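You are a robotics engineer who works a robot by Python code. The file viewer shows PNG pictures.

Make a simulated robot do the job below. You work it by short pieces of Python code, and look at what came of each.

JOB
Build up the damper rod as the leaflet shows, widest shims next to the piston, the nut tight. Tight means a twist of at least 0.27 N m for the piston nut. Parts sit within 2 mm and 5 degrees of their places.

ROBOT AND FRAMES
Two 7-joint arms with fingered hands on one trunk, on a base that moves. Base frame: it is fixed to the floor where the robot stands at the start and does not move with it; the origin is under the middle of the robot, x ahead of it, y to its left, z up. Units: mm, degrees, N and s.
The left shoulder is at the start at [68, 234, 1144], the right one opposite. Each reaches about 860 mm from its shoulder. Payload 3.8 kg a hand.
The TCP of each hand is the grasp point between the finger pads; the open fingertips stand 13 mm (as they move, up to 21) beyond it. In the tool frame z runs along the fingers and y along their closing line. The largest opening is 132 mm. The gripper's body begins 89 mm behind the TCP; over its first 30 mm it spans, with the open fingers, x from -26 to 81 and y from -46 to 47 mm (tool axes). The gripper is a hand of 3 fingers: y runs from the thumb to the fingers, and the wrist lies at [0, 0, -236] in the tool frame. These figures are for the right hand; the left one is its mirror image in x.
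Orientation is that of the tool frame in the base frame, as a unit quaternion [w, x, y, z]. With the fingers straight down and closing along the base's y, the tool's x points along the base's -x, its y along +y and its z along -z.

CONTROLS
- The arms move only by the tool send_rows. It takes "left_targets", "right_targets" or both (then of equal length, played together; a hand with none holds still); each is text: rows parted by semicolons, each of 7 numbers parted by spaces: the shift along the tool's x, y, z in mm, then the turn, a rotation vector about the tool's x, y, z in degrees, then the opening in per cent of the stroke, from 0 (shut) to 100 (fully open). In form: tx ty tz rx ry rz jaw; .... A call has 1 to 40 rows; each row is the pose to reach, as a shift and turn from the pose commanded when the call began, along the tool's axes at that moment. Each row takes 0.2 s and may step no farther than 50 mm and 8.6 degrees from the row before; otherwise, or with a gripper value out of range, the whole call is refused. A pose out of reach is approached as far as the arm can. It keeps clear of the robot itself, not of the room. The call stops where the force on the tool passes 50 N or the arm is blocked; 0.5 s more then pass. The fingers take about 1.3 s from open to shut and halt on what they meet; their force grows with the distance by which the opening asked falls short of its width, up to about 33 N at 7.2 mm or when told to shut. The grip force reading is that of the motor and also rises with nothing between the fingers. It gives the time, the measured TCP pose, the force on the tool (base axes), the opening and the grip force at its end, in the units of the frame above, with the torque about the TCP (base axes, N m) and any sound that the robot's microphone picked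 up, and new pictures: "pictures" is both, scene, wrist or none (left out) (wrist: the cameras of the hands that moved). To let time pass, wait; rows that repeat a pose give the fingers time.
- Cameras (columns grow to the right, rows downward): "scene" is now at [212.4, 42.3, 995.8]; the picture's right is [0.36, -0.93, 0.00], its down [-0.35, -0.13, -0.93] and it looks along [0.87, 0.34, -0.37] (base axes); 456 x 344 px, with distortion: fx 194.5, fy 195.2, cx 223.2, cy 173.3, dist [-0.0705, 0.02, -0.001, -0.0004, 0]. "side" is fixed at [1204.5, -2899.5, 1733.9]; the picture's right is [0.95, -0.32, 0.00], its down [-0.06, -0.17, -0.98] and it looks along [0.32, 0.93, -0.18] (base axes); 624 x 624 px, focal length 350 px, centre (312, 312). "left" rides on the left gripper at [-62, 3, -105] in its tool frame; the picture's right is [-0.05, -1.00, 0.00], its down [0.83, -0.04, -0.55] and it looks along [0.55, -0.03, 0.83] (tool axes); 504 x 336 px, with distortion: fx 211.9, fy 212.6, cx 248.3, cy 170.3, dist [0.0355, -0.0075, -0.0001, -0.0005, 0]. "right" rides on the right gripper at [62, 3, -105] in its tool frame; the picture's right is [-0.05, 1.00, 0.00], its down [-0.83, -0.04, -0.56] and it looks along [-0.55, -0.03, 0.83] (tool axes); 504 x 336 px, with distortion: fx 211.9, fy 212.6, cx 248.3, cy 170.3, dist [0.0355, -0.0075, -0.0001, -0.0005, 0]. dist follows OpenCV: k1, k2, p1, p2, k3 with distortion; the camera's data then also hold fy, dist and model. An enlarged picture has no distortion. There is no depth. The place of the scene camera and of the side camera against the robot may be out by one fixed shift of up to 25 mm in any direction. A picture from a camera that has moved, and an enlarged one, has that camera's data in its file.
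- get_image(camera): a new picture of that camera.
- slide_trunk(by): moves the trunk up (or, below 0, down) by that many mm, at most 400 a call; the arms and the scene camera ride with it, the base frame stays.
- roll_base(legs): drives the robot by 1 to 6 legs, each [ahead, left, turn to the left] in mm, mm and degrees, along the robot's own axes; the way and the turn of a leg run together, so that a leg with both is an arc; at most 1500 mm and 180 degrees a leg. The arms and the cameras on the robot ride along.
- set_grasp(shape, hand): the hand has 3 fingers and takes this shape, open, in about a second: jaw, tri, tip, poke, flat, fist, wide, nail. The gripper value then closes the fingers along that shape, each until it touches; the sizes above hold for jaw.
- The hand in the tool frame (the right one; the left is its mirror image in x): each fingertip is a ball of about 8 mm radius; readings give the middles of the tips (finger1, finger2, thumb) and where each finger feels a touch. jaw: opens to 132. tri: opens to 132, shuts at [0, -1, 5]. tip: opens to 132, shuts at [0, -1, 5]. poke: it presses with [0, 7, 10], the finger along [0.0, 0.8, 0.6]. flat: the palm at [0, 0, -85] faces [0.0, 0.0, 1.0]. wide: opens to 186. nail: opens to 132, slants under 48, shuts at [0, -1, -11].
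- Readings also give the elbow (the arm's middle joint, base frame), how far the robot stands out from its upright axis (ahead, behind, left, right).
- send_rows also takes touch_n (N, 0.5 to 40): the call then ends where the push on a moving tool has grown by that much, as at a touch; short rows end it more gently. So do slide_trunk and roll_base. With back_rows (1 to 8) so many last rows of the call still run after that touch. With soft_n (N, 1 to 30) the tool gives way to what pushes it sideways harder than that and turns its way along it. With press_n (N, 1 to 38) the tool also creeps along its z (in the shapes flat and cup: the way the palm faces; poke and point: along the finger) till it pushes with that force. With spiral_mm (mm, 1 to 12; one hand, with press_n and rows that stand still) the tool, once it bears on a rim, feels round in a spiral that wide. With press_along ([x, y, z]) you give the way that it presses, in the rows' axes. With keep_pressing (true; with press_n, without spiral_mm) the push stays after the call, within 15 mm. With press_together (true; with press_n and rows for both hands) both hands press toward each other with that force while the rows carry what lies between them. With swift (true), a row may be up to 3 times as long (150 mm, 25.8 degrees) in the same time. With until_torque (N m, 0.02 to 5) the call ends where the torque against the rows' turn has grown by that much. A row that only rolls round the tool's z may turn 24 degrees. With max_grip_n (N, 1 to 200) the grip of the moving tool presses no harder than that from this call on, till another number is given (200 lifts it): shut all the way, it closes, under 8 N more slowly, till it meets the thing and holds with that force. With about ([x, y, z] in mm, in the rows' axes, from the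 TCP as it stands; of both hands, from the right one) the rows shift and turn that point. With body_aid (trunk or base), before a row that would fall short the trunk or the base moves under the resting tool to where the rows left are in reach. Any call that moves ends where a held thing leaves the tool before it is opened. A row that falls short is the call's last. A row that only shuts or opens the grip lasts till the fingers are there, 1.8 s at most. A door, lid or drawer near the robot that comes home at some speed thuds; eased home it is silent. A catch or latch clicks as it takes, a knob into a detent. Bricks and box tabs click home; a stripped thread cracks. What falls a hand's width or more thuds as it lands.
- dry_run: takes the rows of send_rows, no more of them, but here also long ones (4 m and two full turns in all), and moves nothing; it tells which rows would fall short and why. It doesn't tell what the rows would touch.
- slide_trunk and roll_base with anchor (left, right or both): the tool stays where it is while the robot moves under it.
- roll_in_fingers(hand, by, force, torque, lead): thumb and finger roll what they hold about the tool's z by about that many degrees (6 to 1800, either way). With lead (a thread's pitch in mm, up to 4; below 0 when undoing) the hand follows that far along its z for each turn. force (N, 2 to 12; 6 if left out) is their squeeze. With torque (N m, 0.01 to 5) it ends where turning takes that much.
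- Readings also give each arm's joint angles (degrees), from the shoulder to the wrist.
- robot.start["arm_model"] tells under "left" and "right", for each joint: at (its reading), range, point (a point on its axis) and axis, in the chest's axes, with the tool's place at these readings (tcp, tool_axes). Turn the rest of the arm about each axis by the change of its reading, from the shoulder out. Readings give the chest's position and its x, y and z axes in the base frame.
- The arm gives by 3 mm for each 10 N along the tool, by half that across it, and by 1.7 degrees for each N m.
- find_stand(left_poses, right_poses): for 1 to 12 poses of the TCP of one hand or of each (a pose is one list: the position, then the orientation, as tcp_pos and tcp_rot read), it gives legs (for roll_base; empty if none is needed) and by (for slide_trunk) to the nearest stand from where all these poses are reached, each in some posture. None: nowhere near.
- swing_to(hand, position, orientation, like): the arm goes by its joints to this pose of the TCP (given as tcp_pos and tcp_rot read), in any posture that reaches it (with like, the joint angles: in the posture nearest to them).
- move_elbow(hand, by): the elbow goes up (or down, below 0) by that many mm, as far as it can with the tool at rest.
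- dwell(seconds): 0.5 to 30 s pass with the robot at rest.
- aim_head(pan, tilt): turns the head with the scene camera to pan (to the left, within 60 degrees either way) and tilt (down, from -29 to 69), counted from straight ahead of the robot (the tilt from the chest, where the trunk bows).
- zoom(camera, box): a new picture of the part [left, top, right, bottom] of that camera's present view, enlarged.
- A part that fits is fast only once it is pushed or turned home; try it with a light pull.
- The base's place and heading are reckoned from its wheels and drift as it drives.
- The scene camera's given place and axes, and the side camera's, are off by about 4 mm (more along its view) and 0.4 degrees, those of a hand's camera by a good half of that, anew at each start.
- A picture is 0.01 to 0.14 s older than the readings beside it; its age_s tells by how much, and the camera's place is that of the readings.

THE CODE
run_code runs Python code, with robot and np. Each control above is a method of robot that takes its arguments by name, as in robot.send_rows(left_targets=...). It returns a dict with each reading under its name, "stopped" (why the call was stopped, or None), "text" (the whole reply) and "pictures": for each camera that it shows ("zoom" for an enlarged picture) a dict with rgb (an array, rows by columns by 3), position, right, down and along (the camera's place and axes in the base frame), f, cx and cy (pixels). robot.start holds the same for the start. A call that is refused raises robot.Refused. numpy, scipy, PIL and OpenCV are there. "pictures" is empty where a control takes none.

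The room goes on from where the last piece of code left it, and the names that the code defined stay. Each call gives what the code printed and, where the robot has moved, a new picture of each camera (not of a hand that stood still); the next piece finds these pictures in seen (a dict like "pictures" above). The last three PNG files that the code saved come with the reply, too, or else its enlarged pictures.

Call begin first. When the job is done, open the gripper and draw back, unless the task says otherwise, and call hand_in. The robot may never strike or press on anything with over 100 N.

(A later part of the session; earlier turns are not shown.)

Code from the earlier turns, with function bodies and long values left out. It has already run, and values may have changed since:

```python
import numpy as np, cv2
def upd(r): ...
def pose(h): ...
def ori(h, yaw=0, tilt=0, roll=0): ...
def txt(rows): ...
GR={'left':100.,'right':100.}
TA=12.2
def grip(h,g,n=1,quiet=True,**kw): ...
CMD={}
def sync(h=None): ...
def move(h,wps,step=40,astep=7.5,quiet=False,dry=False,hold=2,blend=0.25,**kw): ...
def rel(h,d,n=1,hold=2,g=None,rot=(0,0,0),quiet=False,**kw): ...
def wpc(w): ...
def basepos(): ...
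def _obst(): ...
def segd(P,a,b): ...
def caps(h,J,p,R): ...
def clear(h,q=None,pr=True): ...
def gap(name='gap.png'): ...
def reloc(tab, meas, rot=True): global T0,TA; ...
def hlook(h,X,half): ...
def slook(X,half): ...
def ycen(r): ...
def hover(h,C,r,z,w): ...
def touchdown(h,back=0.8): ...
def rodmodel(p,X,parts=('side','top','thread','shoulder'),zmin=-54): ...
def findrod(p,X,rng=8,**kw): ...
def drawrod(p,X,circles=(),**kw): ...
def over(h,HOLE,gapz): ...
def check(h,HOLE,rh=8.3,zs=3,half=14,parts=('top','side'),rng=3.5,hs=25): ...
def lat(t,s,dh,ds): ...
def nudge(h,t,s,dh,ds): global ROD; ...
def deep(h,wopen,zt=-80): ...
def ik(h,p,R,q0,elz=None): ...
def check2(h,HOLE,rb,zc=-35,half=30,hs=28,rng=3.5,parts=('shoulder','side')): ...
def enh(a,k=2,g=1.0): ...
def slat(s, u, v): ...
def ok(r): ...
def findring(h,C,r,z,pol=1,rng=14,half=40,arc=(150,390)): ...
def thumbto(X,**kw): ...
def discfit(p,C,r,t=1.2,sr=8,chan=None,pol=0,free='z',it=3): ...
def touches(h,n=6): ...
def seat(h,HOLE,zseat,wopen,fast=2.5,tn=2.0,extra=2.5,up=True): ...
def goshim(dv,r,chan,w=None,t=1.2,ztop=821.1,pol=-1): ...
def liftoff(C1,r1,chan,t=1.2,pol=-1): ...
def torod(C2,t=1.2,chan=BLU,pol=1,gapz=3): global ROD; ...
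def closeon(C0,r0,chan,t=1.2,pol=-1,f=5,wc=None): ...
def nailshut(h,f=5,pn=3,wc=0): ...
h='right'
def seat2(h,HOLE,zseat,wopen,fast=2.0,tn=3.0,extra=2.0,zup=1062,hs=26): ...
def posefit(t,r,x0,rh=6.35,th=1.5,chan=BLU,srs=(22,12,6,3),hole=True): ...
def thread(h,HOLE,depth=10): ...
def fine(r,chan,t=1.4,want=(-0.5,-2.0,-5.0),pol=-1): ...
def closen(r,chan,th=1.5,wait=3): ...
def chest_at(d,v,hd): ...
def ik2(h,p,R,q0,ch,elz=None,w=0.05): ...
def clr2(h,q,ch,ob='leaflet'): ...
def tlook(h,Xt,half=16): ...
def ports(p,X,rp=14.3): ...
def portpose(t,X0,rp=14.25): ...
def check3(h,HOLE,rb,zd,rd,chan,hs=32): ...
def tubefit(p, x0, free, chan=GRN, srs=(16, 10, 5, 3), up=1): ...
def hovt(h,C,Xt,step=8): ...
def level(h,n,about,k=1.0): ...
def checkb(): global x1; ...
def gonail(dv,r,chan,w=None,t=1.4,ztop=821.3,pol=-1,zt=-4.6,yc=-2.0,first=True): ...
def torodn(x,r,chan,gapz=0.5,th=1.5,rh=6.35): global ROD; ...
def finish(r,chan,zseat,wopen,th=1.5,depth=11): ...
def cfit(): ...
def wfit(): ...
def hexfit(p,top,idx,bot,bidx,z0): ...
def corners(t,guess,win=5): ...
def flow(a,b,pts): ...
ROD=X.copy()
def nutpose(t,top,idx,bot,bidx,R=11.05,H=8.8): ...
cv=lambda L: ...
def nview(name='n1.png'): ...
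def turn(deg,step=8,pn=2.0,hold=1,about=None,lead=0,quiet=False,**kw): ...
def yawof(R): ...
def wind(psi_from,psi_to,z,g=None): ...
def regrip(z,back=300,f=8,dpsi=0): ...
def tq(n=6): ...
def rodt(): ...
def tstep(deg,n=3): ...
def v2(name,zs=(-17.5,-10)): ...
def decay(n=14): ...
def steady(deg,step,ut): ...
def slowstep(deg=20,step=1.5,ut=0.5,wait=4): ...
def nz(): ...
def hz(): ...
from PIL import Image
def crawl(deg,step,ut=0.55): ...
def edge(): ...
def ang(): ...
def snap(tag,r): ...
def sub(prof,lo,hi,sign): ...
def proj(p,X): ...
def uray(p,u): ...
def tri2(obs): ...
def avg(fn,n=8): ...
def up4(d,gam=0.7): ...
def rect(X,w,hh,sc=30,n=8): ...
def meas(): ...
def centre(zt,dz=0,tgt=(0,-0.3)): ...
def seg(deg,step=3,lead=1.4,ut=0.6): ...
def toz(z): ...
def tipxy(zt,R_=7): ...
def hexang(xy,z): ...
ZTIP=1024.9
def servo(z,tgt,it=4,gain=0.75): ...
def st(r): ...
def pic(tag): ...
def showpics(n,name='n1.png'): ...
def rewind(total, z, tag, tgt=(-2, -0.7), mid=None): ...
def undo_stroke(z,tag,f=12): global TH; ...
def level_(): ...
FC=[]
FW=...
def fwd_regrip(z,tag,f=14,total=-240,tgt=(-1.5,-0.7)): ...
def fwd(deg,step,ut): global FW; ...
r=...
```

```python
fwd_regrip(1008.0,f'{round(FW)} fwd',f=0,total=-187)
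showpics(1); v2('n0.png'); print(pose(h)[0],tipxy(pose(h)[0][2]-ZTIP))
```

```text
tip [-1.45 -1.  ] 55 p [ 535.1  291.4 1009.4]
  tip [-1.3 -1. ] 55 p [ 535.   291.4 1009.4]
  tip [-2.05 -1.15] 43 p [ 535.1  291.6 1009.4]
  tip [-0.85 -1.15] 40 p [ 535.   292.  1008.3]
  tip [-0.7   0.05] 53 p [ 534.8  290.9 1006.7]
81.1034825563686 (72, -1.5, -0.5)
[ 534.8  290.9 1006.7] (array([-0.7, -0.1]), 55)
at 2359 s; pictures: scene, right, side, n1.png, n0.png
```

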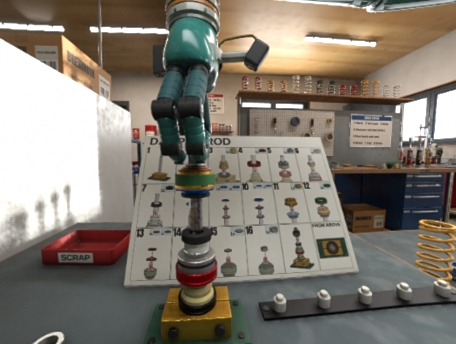

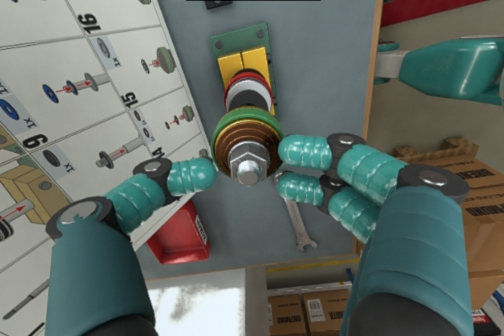

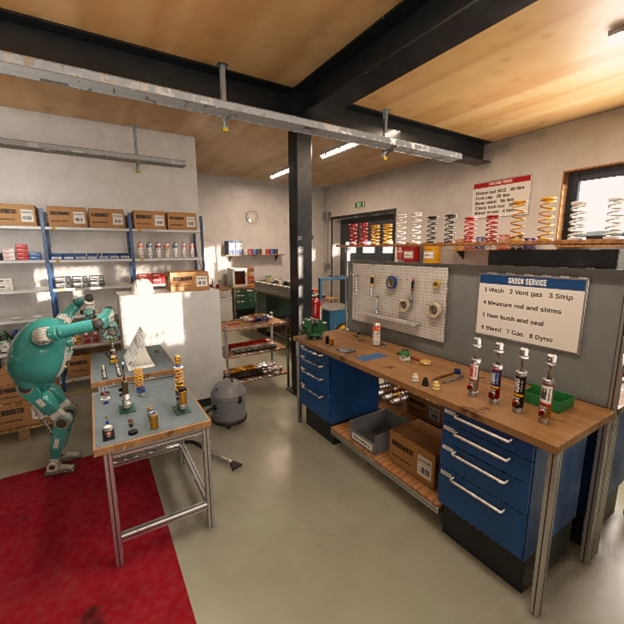

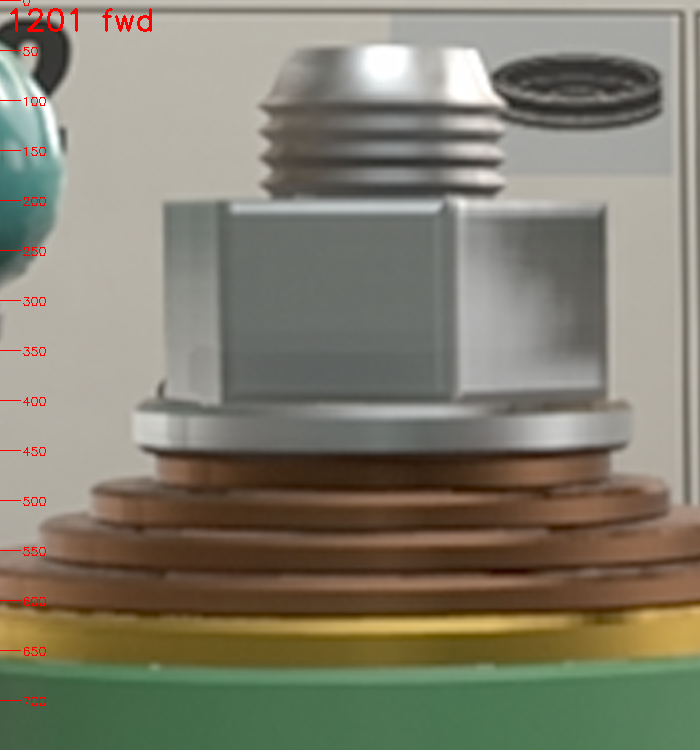

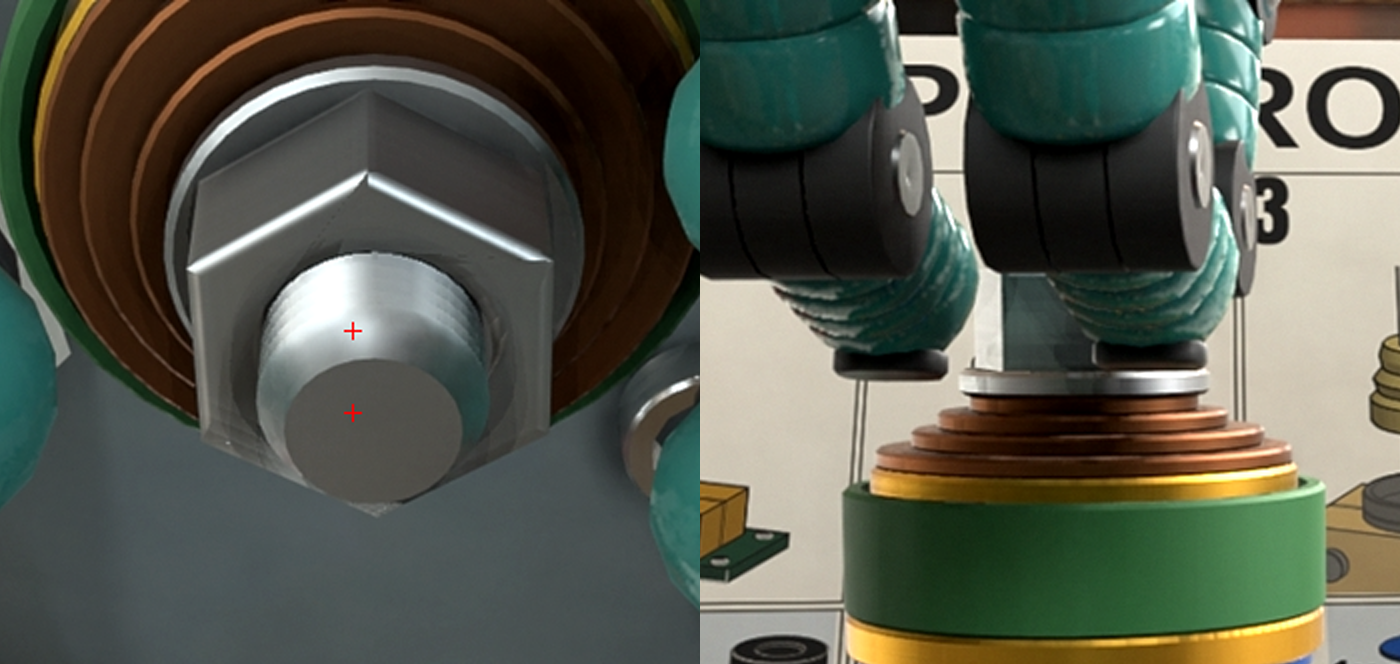

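```python
def settle(z,tgt,it=14,tol=(0.5,0.9,0.45)):
    for i in range(it):
        upd(robot.dwell(seconds=0.5)); zc=pose(h)[0][2]
        xy,q=tipxy(zc-ZTIP); d=xy-np.array(tgt); dz=z-zc
        if q<25: print('lost',xy,q); return False
        if abs(d[0])<tol[0] and abs(d[1])<tol[1] and abs(dz)<tol[2]: print('settled',i,xy,q,pose(h)[0]); sync(h); return True
        sync(h); rel(h,0.4*(CMD[h][1]@np.r_[d,0]+[0,0,dz]),n=2,quiet=True)
    print('not settled',xy,zc); sync(h); return False
if settle(1008.0,(-1.5,-0.7)):
    r=grip(h,0,n=4,max_grip_n=10); r=grip(h,0,n=6,max_grip_n=32); r=upd(robot.dwell(seconds=2)); sync(h); st(r)
    ft=np.array(r['right_fingertips'])
    if abs(ft[0,1]-ft[1,1])<6:
        for i in range(9):
            r=fwd(20,3,0.45)
            if r['bad']: break
        print(decay(8)[:,1])
v2('n0.png')
```

```text
settled 5 [-1.9  -0.25] 45 [ 535.2  291.7 1008.3]
32.4 [-0.38, 2.68, -0.04] [-0.01, 0.14, 0.0] [[7.0, 9.0, -4.0], [-7.0, 5.1, -3.7], [-1.0, -9.5, -9.0]] [[12.5, 14.0, -11.4], [-12.3, 10.5, -9.9], [0.4, -15.4, -12.1]] [ 535.1  290.8 1007.6]
psi 61.5 p [ 535.4  290.6 1007.5] Tz 0.07 F [0.2, 3.0, 0.3] gf 32.5 fy [ 14.   10.5 -15.4] q7 -74.4 stop None heard None
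psi 41.3 p [ 535.2  290.6 1006.9] Tz 0.15 F [0.3, 2.9, -0.2] gf 32.4 fy [ 14.   10.5 -15.4] q7 -54.7 stop None heard None
psi 21.3 p [ 535.4  290.4 1007. ] Tz 0.14 F [-0.5, -0.6, -0.9] gf 31.7 fy [ 14.   10.5 -15.4] q7 -34.7 stop None heard None
psi 1.4 p [ 535.5  290.1 1006.9] Tz 0.19 F [-0.3, -0.3, 0.3] gf 32.2 fy [ 14.6  10.5 -15.4] q7 -15.2 stop None heard None
psi -18.8 p [ 535.9  290.2 1008.1] Tz 0.22 F [3.0, -1.6, -2.5] gf 32.6 fy [ 14.6  10.5 -15.4] q7 5.0 stop None heard None
psi -38.8 p [ 535.9  289.9 1008. ] Tz 0.24 F [-0.3, -1.8, 0.2] gf 32.3 fy [ 14.6  10.5 -16. ] q7 24.9 stop None heard None
psi -58.4 p [ 535.8  290.5 1007.3] Tz 0.26 F [-0.8, -3.9, 0.8] gf 31.9 fy [ 14.6  10.5 -16. ] q7 44.6 stop None heard None
psi -78.5 p [ 535.7  290.3 1007.2] Tz 0.29 F [-2.4, -4.1, 0.1] gf 32.1 fy [ 13.3  10.5 -16. ] q7 64.5 stop None heard None
psi -98.4 p [ 535.4  290.1 1007.2] Tz 0.32 F [-1.8, -3.7, 0.4] gf 32.0 fy [ 13.3  10.5 -16. ] q7 84.3 stop None heard None
[0.22 0.18 0.16 0.14 0.13 0.12 0.13 0.12]
at 2392 s; pictures: scene, right, side, n0.png
```

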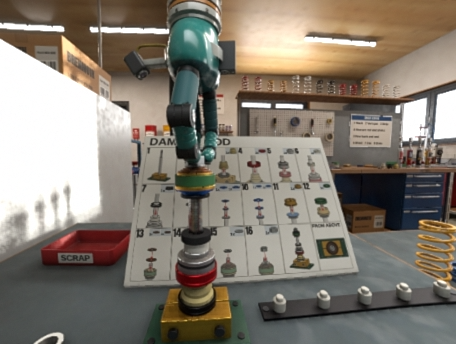

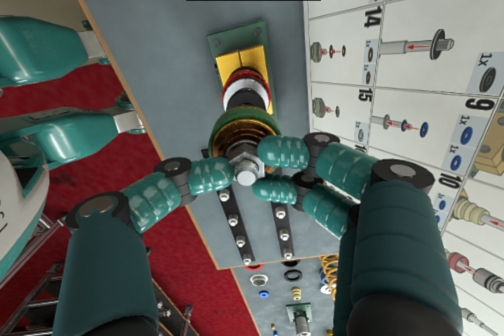

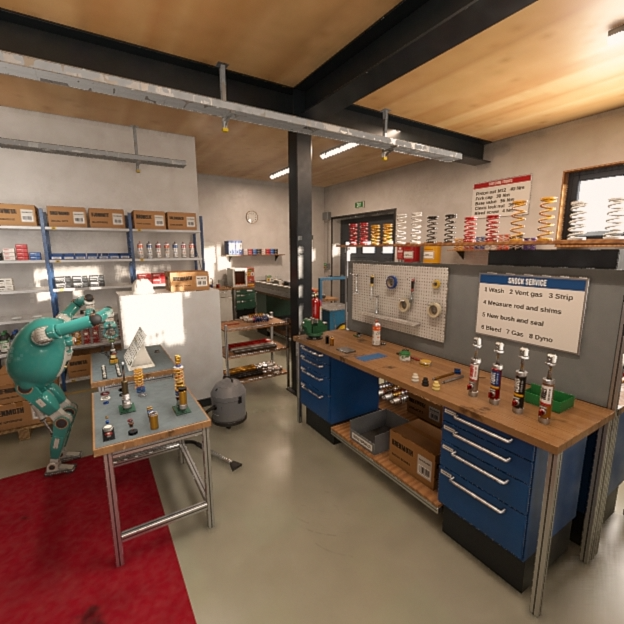

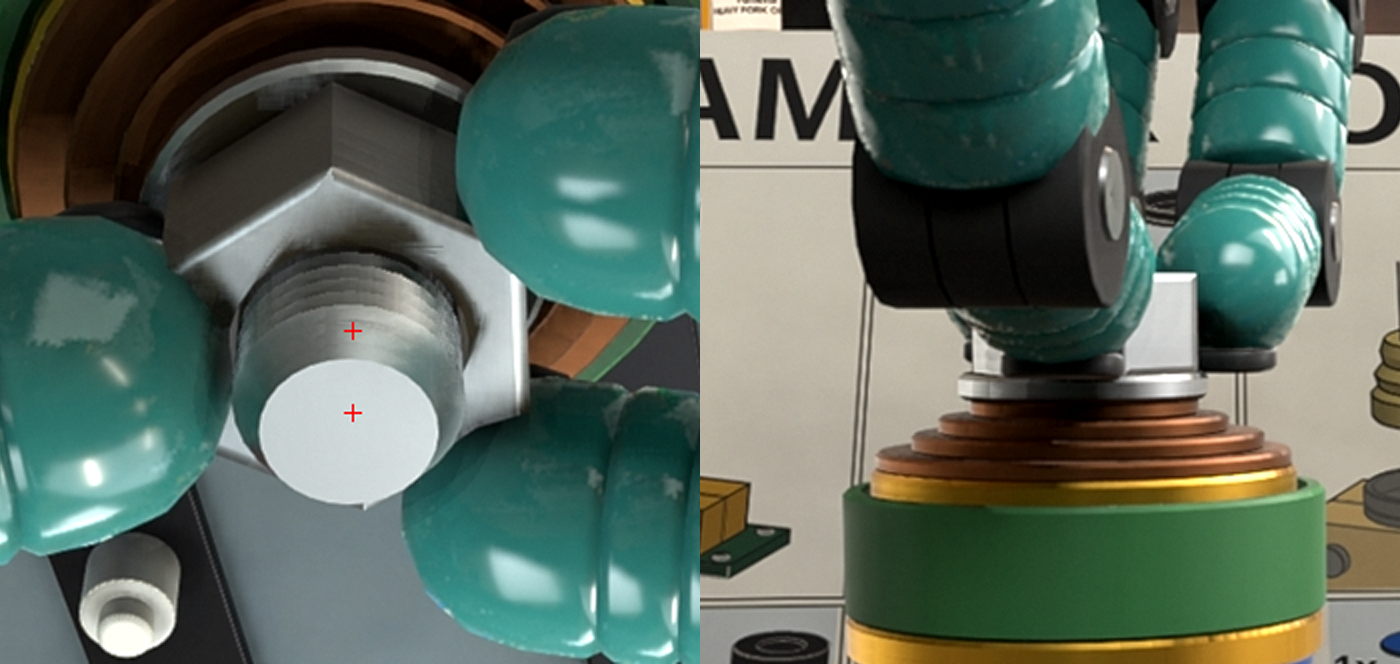

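```python
for i in range(4):
    r=fwd(17,2.5,0.5)
    if r['bad'] or r['right_joint angles'][6]>150: break
print(decay(10)[:,1], FW)
v2('n0.png')
```

```text
psi -115.4 p [ 535.4  290.  1007.1] Tz 0.37 F [-0.2, -3.2, -0.1] gf 31.8 fy [ 13.3  10.5 -16. ] q7 101.1 stop None heard None
psi -132.3 p [ 534.8  289.1 1007. ] Tz 0.36 F [-2.8, -3.6, 0.1] gf 32.5 fy [ 13.3  10.5 -16. ] q7 117.5 stop None heard None
psi -149.3 p [ 534.8  289.2 1007.1] Tz 0.38 F [-1.5, -1.1, -0.8] gf 31.8 fy [ 13.3  10.5 -16. ] q7 133.8 stop None heard None
psi -166.5 p [ 535.9  290.  1006.9] Tz 0.12 F [-0.5, -0.2, 0.3] gf 32.4 fy [  3.9   6.6 -12.8] q7 150.9 stop None heard None
[0.12 0.09 0.13 0.12 0.17 0.12 0.19 0.15 0.15 0.15] 1447.7852833401214
at 2405 s; pictures: scene, right, side, n0.png
```

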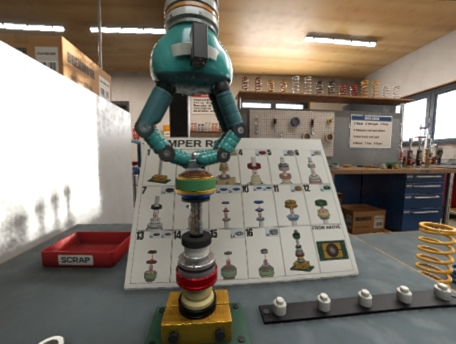

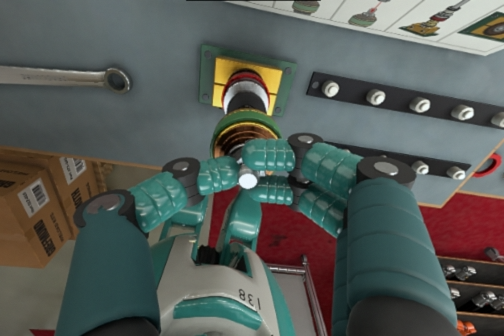

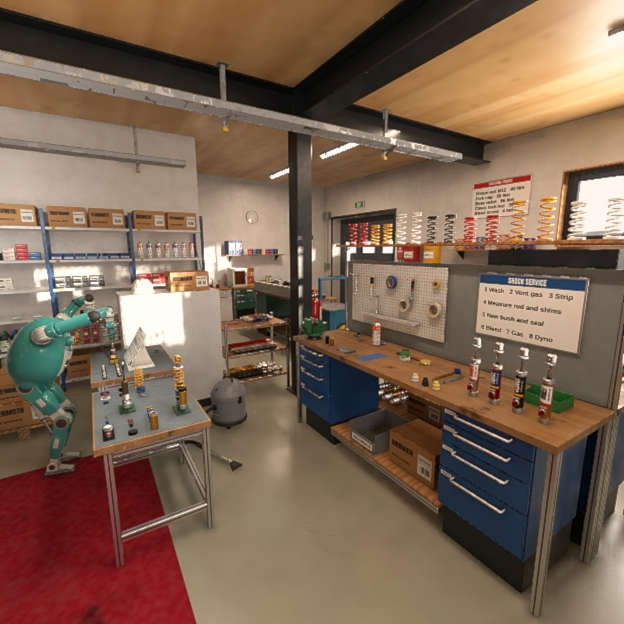

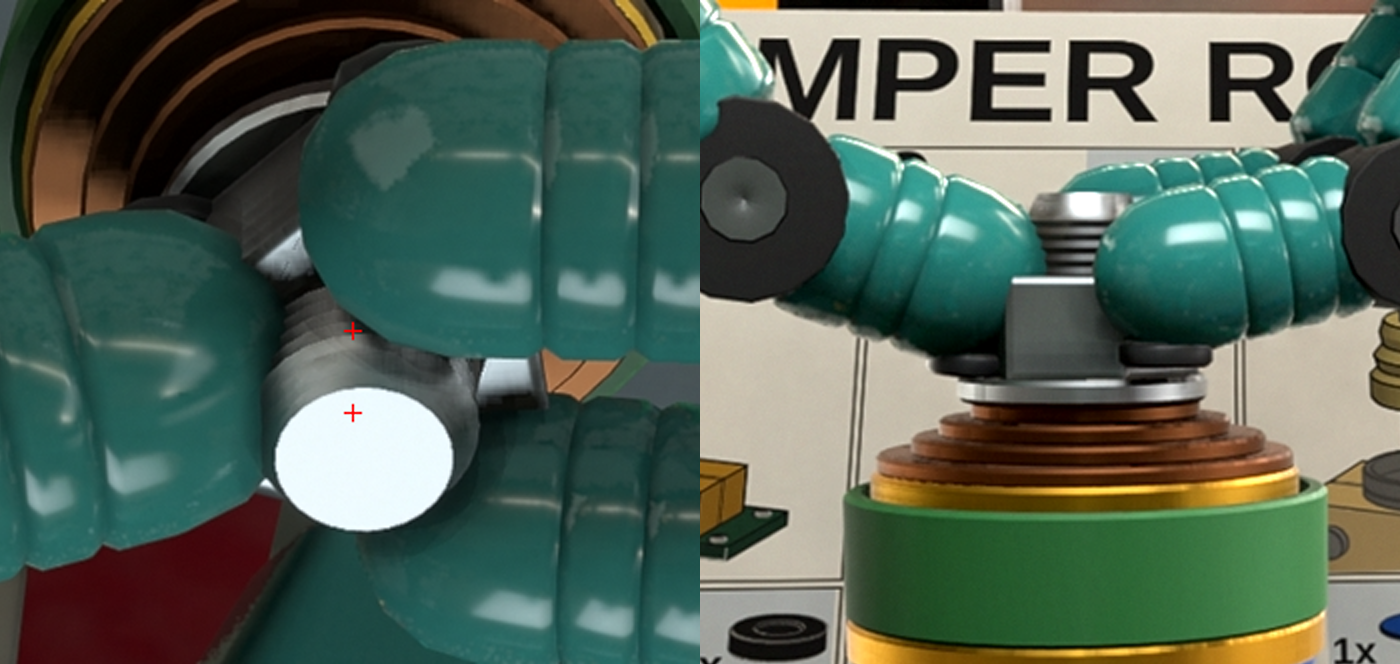

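```python
grip(h,wpc(32),n=5); sync(h); rel(h,[0,0,2],n=2,quiet=True); level_()
turn(yawof(pose(h)[1]),step=8,pn=0,hold=2,touch_n=5,quiet=True); level_()
pic('1440 fwd')
xy=servo(1008.0,(-1.5,-0.7),it=2,gain=0.6); print(yawof(pose(h)[1]),hexang(xy,pose(h)[0][2]-ZTIP+8.2))
showpics(1); v2('n0.png')
```

```text
tip [-1.15 -1.15] 63 p [ 535.5  290.6 1009.3]
  tip [-1.   -1.15] 61 p [ 535.5  290.7 1009.3]
0.29413398302301097 (67, -22.5, -0.5)
at 2417 s; pictures: scene, right, side, n1.png, n0.png
```

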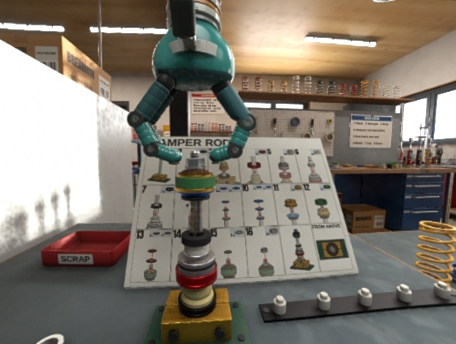

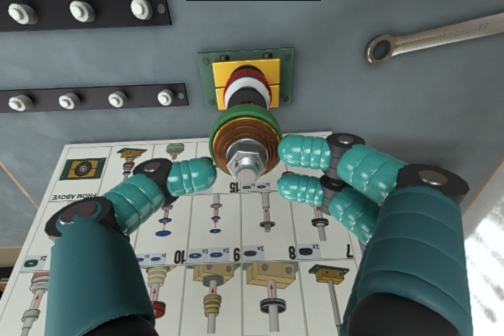

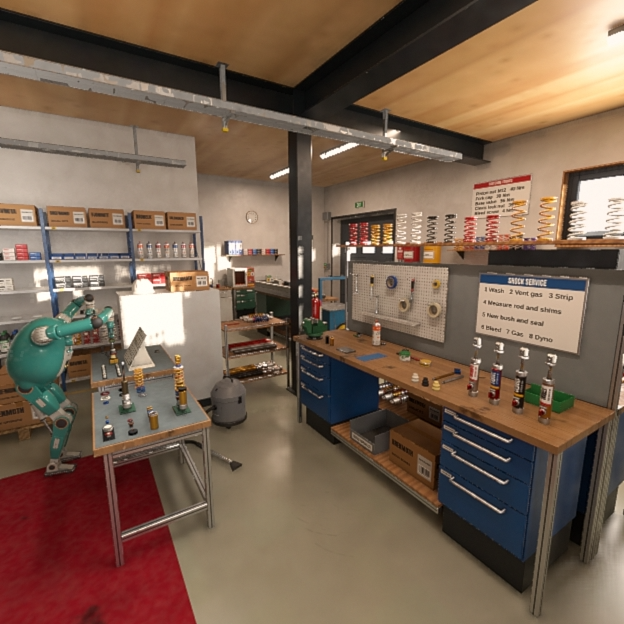

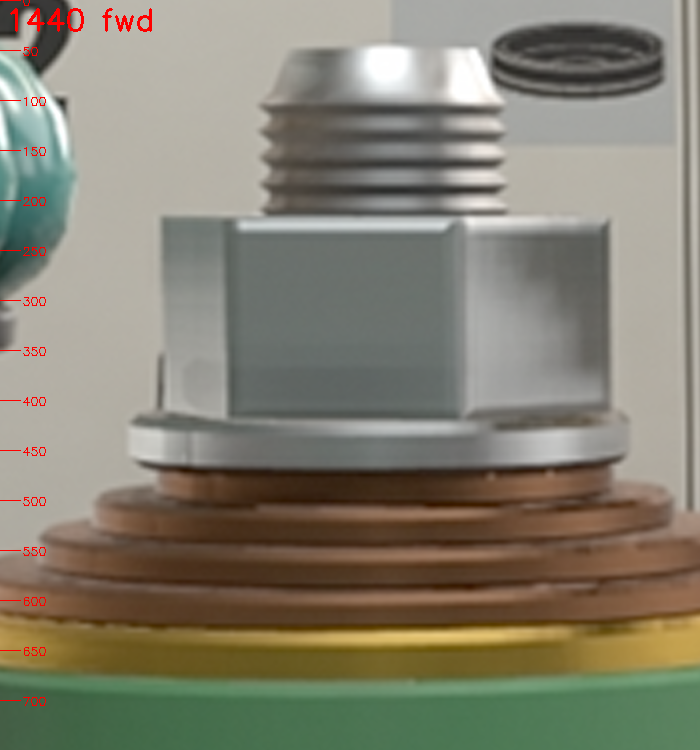

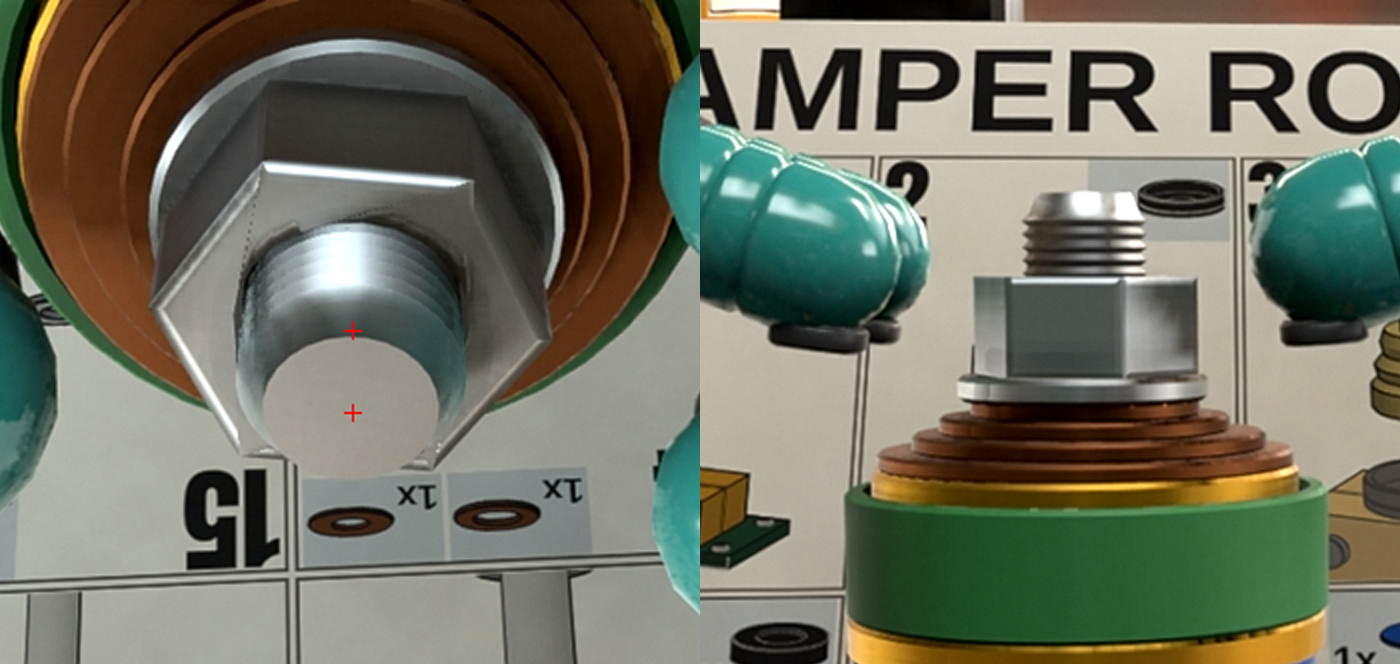

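```python
turn(-22.5,step=8,pn=0,hold=2,touch_n=5,quiet=True); level_()
if settle(1007.4,(-1.5,-0.7)):
    print(hexang(tipxy(pose(h)[0][2]-ZTIP)[0],pose(h)[0][2]-ZTIP+8.2))
    r=grip(h,0,n=4,max_grip_n=10); r=grip(h,0,n=6,max_grip_n=32); r=upd(robot.dwell(seconds=2)); sync(h); st(r)
v2('n0.png')
```

```text
settled 4 [-1.15 -0.85] 40 [ 535.4  290.2 1007.7]
(73, 0.0, -0.5)
32.0 [1.73, 1.89, 0.51] [0.07, 0.06, -0.06] [[6.8, 8.8, -4.1], [-7.0, 2.7, -4.5], [0.2, -9.6, -8.0]] [[11.9, 15.3, -9.1], [-12.1, 8.6, -10.4], [0.0, -14.6, -11.7]] [ 537.8  291.8 1008.5]
at 2431 s; pictures: scene, right, side, n0.png
```

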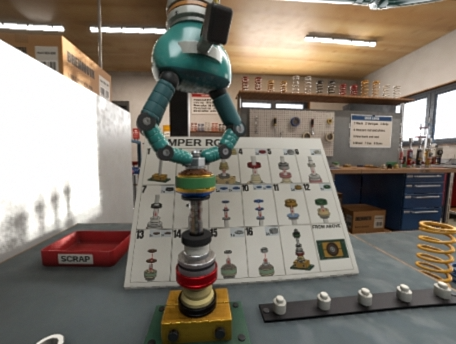

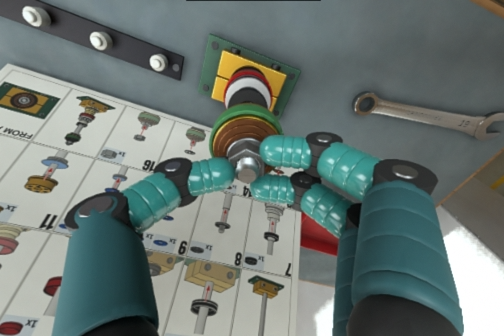

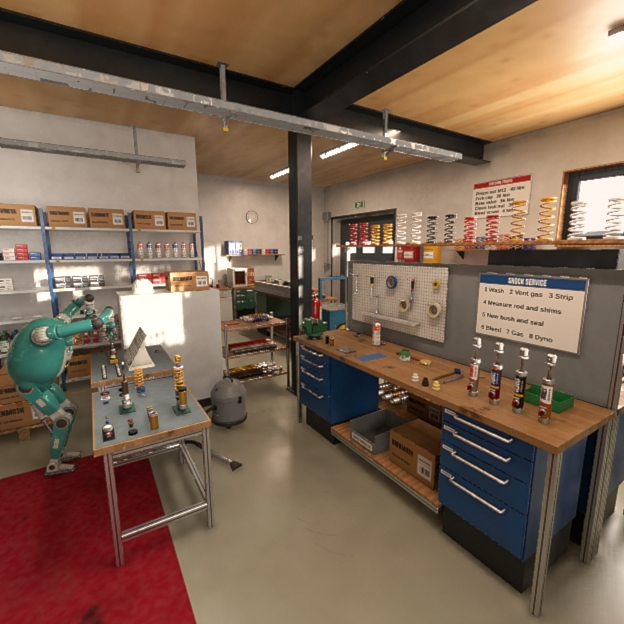

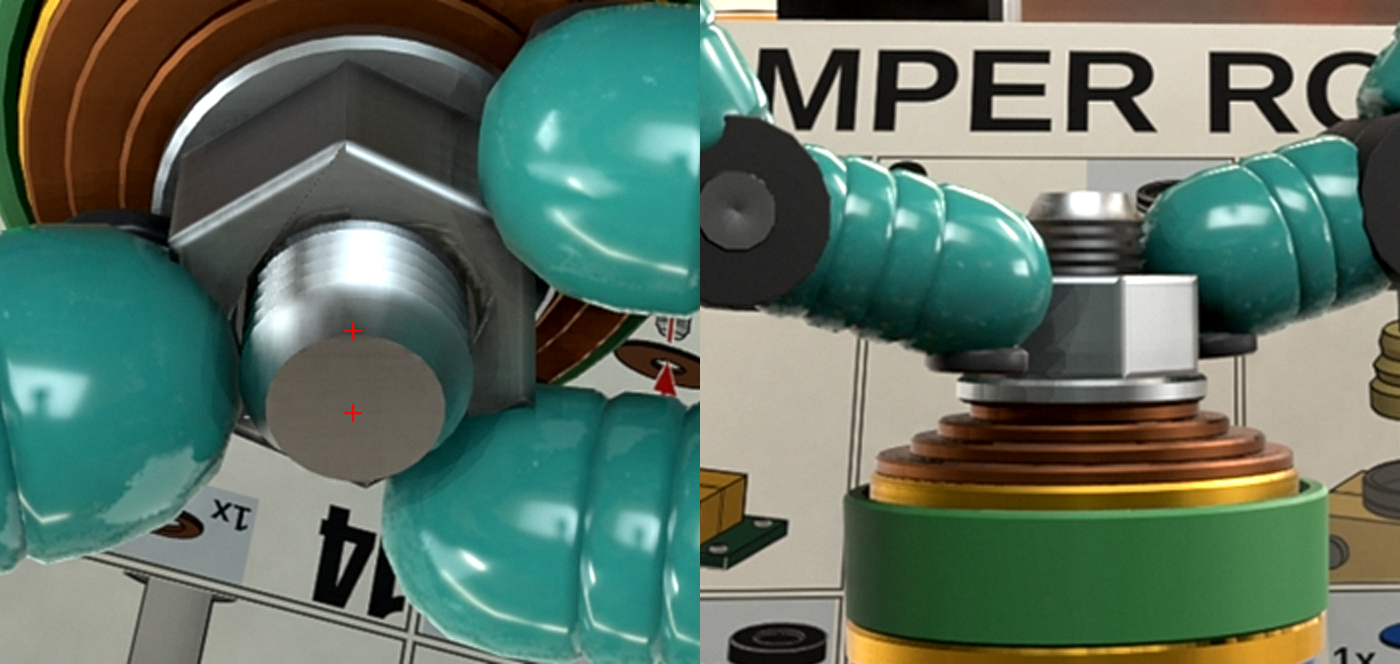

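```python
def goodgrip(z,tgt,want,tries=4):
    for k in range(tries):
        grip(h,wpc(30),n=4); sync(h)
        if not settle(z,tgt): continue
        r=grip(h,0,n=4,max_grip_n=10); r=grip(h,0,n=6,max_grip_n=32); r=upd(robot.dwell(seconds=2)); sync(h); st(r)
        ft=np.array(r['right_fingertips']); d=ft[0,1]-ft[1,1]
        if want[0]<=d<=want[1] and pose(h)[0][2]<z+0.8: return True
        tgt=(tgt[0]-0.15*(d-np.mean(want)),tgt[1])
    return False
okg=goodgrip(1007.0,(-2.0,-0.7),(0,4.5)); print(okg)
v2('n0.png')
```

```text
not settled [-2.2  -0.85] 1005.7
settled 0 [-2.2  -0.55] 52 [ 535.2  290.2 1006.6]
22.5 [-0.38, 0.77, -0.06] [0.06, 0.02, 0.01] [[6.1, 6.8, -5.4], [-7.7, 7.2, -4.0], [0.5, -8.7, -9.9]] [[12.0, 11.7, -11.1], [-12.4, 13.4, -10.8], [0.5, -15.3, -12.4]] [ 535.   290.5 1006.5]
settled 1 [-1.45 -0.1 ] 47 [ 536.1  290.9 1006.7]
32.2 [0.23, 2.71, 0.4] [0.05, 0.06, 0.02] [[6.7, 8.7, -3.6], [-6.9, 4.0, -2.3], [-0.7, -8.5, -6.1]] [[12.3, 14.0, -10.9], [-12.2, 9.7, -9.5], [-0.4, -14.9, -12.2]] [ 535.1  290.4 1007.3]
True
at 2469 s; pictures: scene, side, n0.png
```

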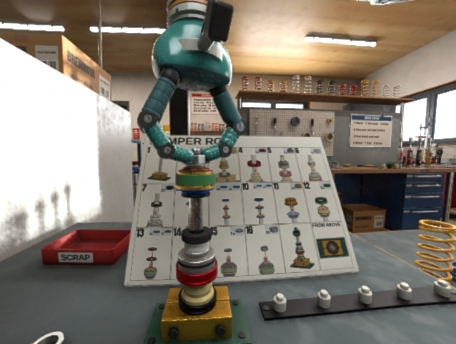

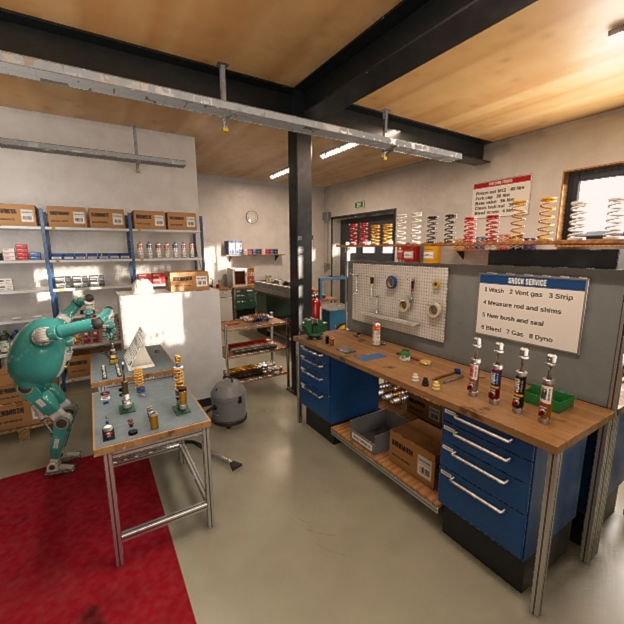

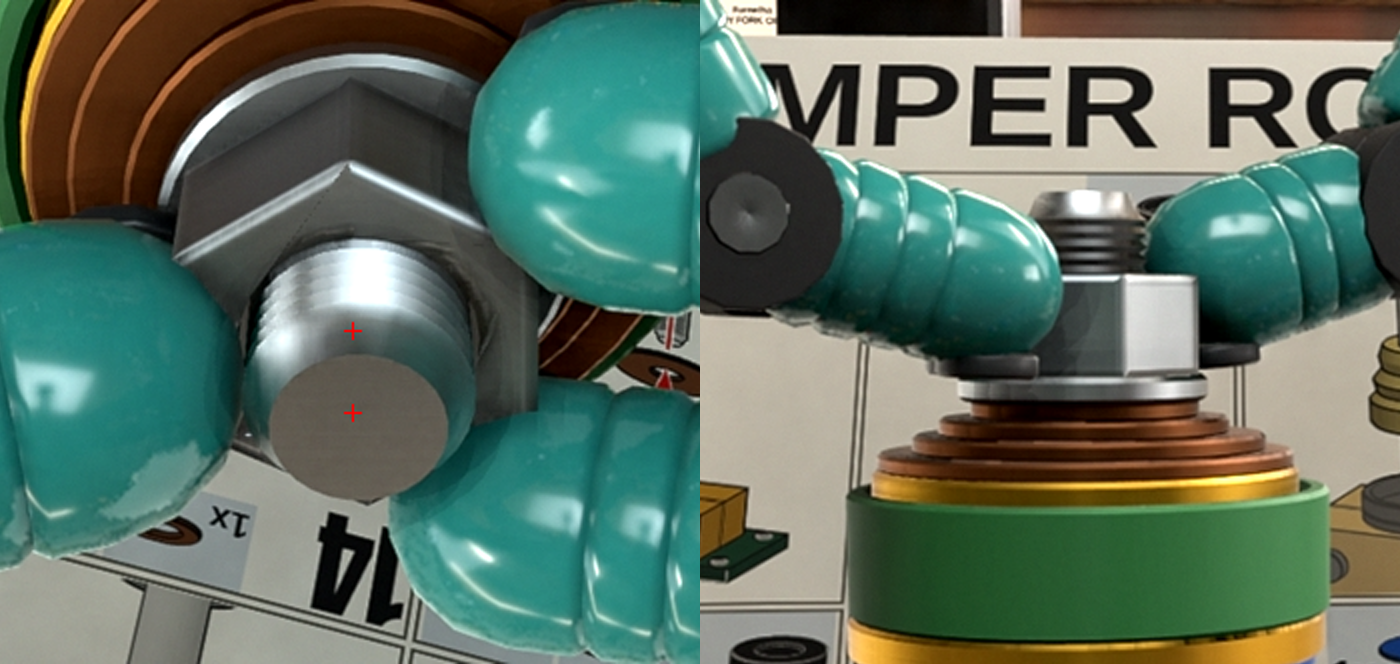

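```python
FW=1435
for i in range(5):
    r=fwd(11,0.4,0.5)
    r2=upd(robot.dwell(seconds=5)); print('    rest',tq(5)[2].round(3),r2.get('heard'))
    if r['bad']: break
xy,_=tipxy(pose(h)[0][2]-ZTIP); print(xy,hexang(xy,pose(h)[0][2]-ZTIP+8.3))
v2('n0.png')
```

```text
psi 12.2 p [ 535.5  290.8 1008.3] Tz 0.21 F [-0.4, 0.1, 2.2] gf 31.7 fy [ 14.    9.4 -15. ] q7 -25.6 stop None heard None
    rest 0.096 None
psi 1.3 p [ 535.4  290.6 1008.4] Tz 0.35 F [-0.2, -0.2, -1.0] gf 32.3 fy [ 14.    9.4 -15. ] q7 -14.7 stop None heard None
    rest 0.114 None
psi -5.9 p [ 535.2  290.5 1008.6] Tz 0.39 F [-0.3, 0.2, -0.7] gf 32.0 fy [ 14.   10.7 -15. ] q7 -7.6 stop stopped in row 21 (right hand): the torque grew by the amount asked; the commanded pose is now the measured one heard None
    rest 0.348 None
[-1.9 -0.7] (49, -4.5, 0.5)
at 2513 s; pictures: scene, right, side, n0.png
```

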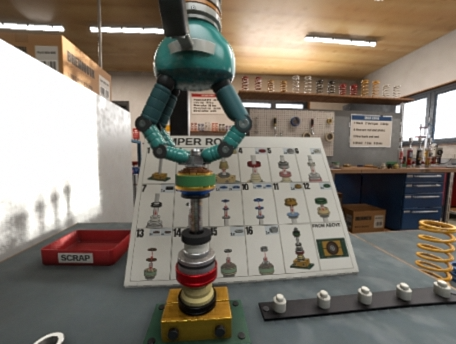

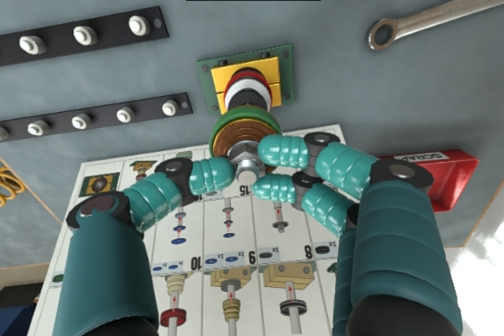

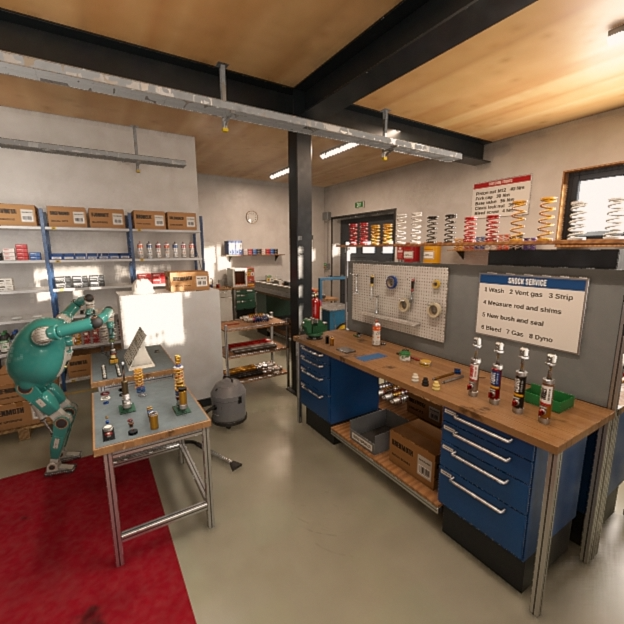

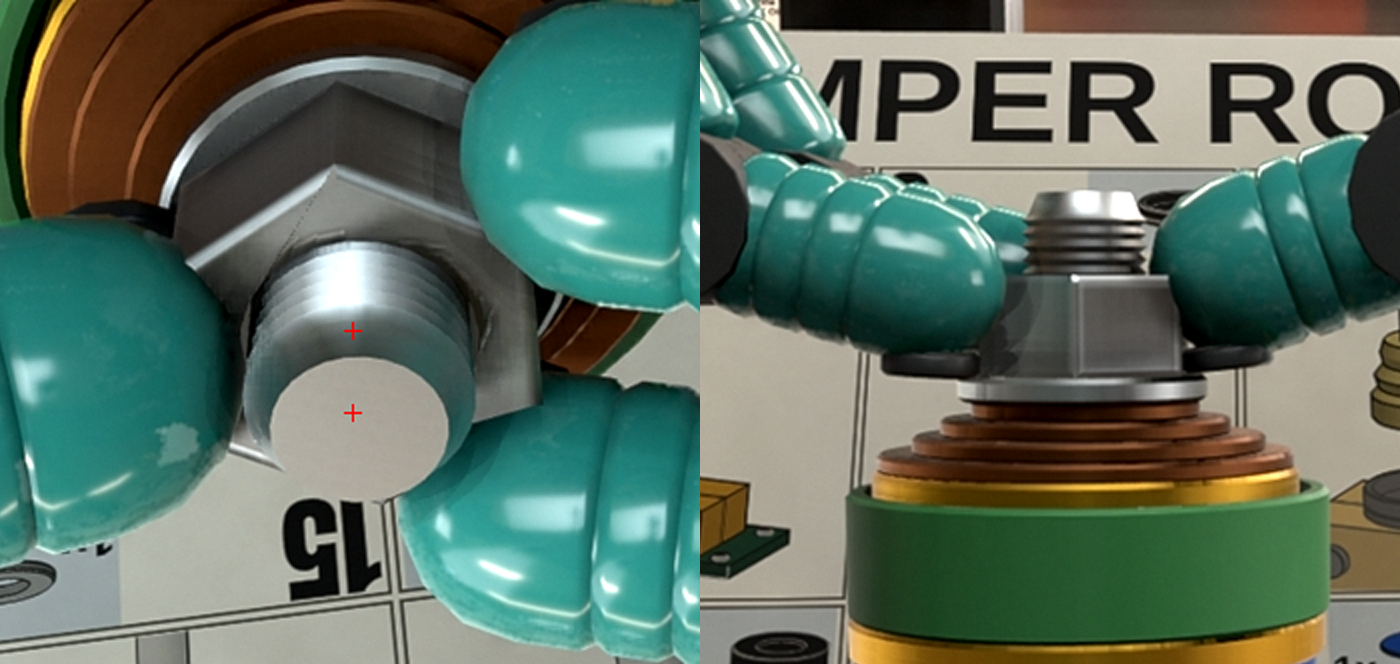

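```python
def nedge():
    s=avg(lambda: slook([ROD[0],ROD[1],1013],12),3); return s
E=[nedge()]
r=upd(robot.dwell(seconds=10)); T=tq(8)[2]; print('rest',round(T,3),r.get('heard'),yawof(pose(h)[1]))
for i in range(5):
    if T>0.42: break
    ax=CMD[h][1].T@np.array([0,0,-1.]); rows=[np.r_[0,0,0,ax*0.4*k/4,GR[h]] for k in range(1,5)]
    r=upd(robot.send_rows(right_targets=txt(rows),until_torque=0.18)); sync(h)
    t1=r['right_ft_torque'][2]; r2=upd(robot.dwell(seconds=4)); T=tq(8)[2]
    ft=np.array(r2['right_fingertips'])
    print(round(yawof(pose(h)[1]),2),'end',t1,'rest',round(T,3),r['stopped'],r.get('heard'),r2.get('heard'),ft[:,1],r2['right_mean force'])
    if r.get('heard') or r2.get('heard'): break
E.append(nedge())
Image.fromarray(np.vstack([up4(e)[330:900,600:1350] for e in E])).save('n1.png')
```

```text
rest 0.369 None -5.921274890108256
-6.15 end 0.47 rest 0.45 None None None [ 14.   10.7 -15. ] [0.51, -2.82, 0.26]
at 2536 s; pictures: scene, side, n1.png
```

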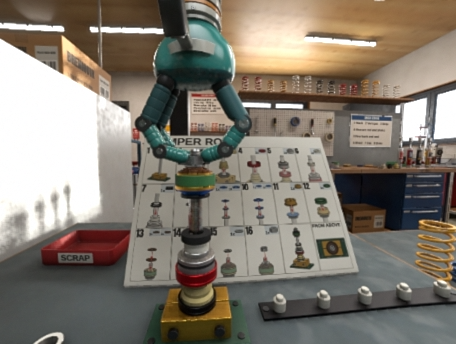

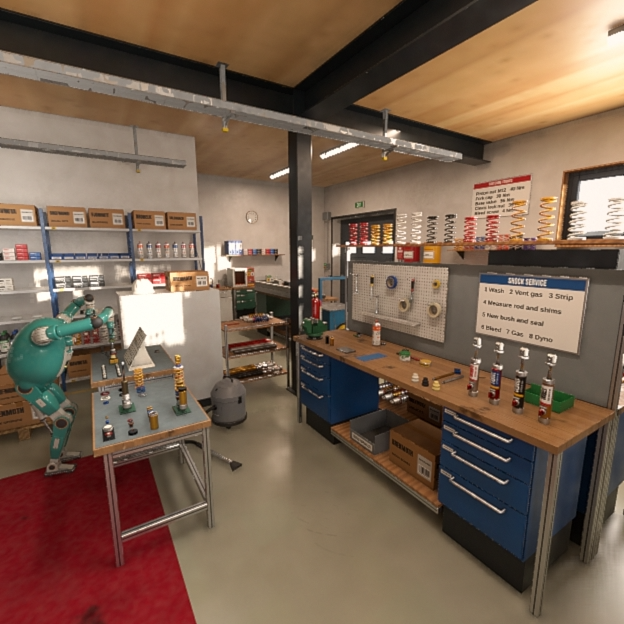

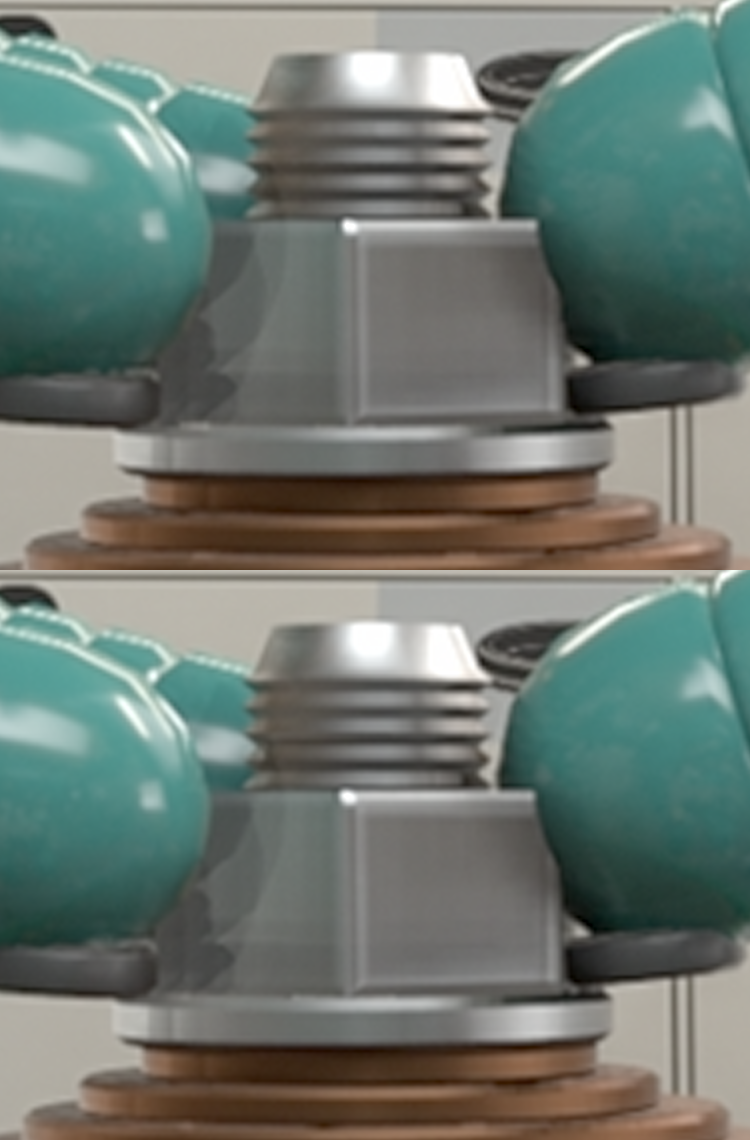

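```python
ax=CMD[h][1].T@np.array([0,0,-1.]); rows=[np.r_[0,0,0,-ax*1.0*k/4,GR[h]] for k in range(1,5)]
r=upd(robot.send_rows(right_targets=txt(rows))); sync(h); print(r['right_ft_torque'],r.get('heard'))
r=grip(h,wpc(32),n=5); sync(h); print(r.get('heard'),r['right_fingertips'])
r=rel(h,[0,0,22],n=4,touch_n=4); sync(h)
if not r['stopped']: r=rel(h,[0,0,55],n=3); sync(h)
r=upd(robot.dwell(seconds=15)); print(r.get('heard'))
E.append(nedge())
Image.fromarray(np.vstack([up4(e)[330:900,600:1350] for e in E[1:]])).save('n1.png')
```

```text
[0.14, 0.04, 0.22] None
None [[11.9, 24.4, -11.2], [-12.3, 23.4, -11.1], [0.3, -25.0, -11.6]]
stop=None p=[ 536.3  291.1 1029.3] F=[-0.48, 0.03, -0.32] T=[0.0, 0.0, 0.01] w=30.0 gf=0.1
stop=None p=[ 536.   291.2 1084.4] F=[0.05, 0.24, 0.15] T=[0.02, 0.0, 0.03] w=30.0 gf=0.0
None
at 2557 s; pictures: scene, right, side, n1.png
```

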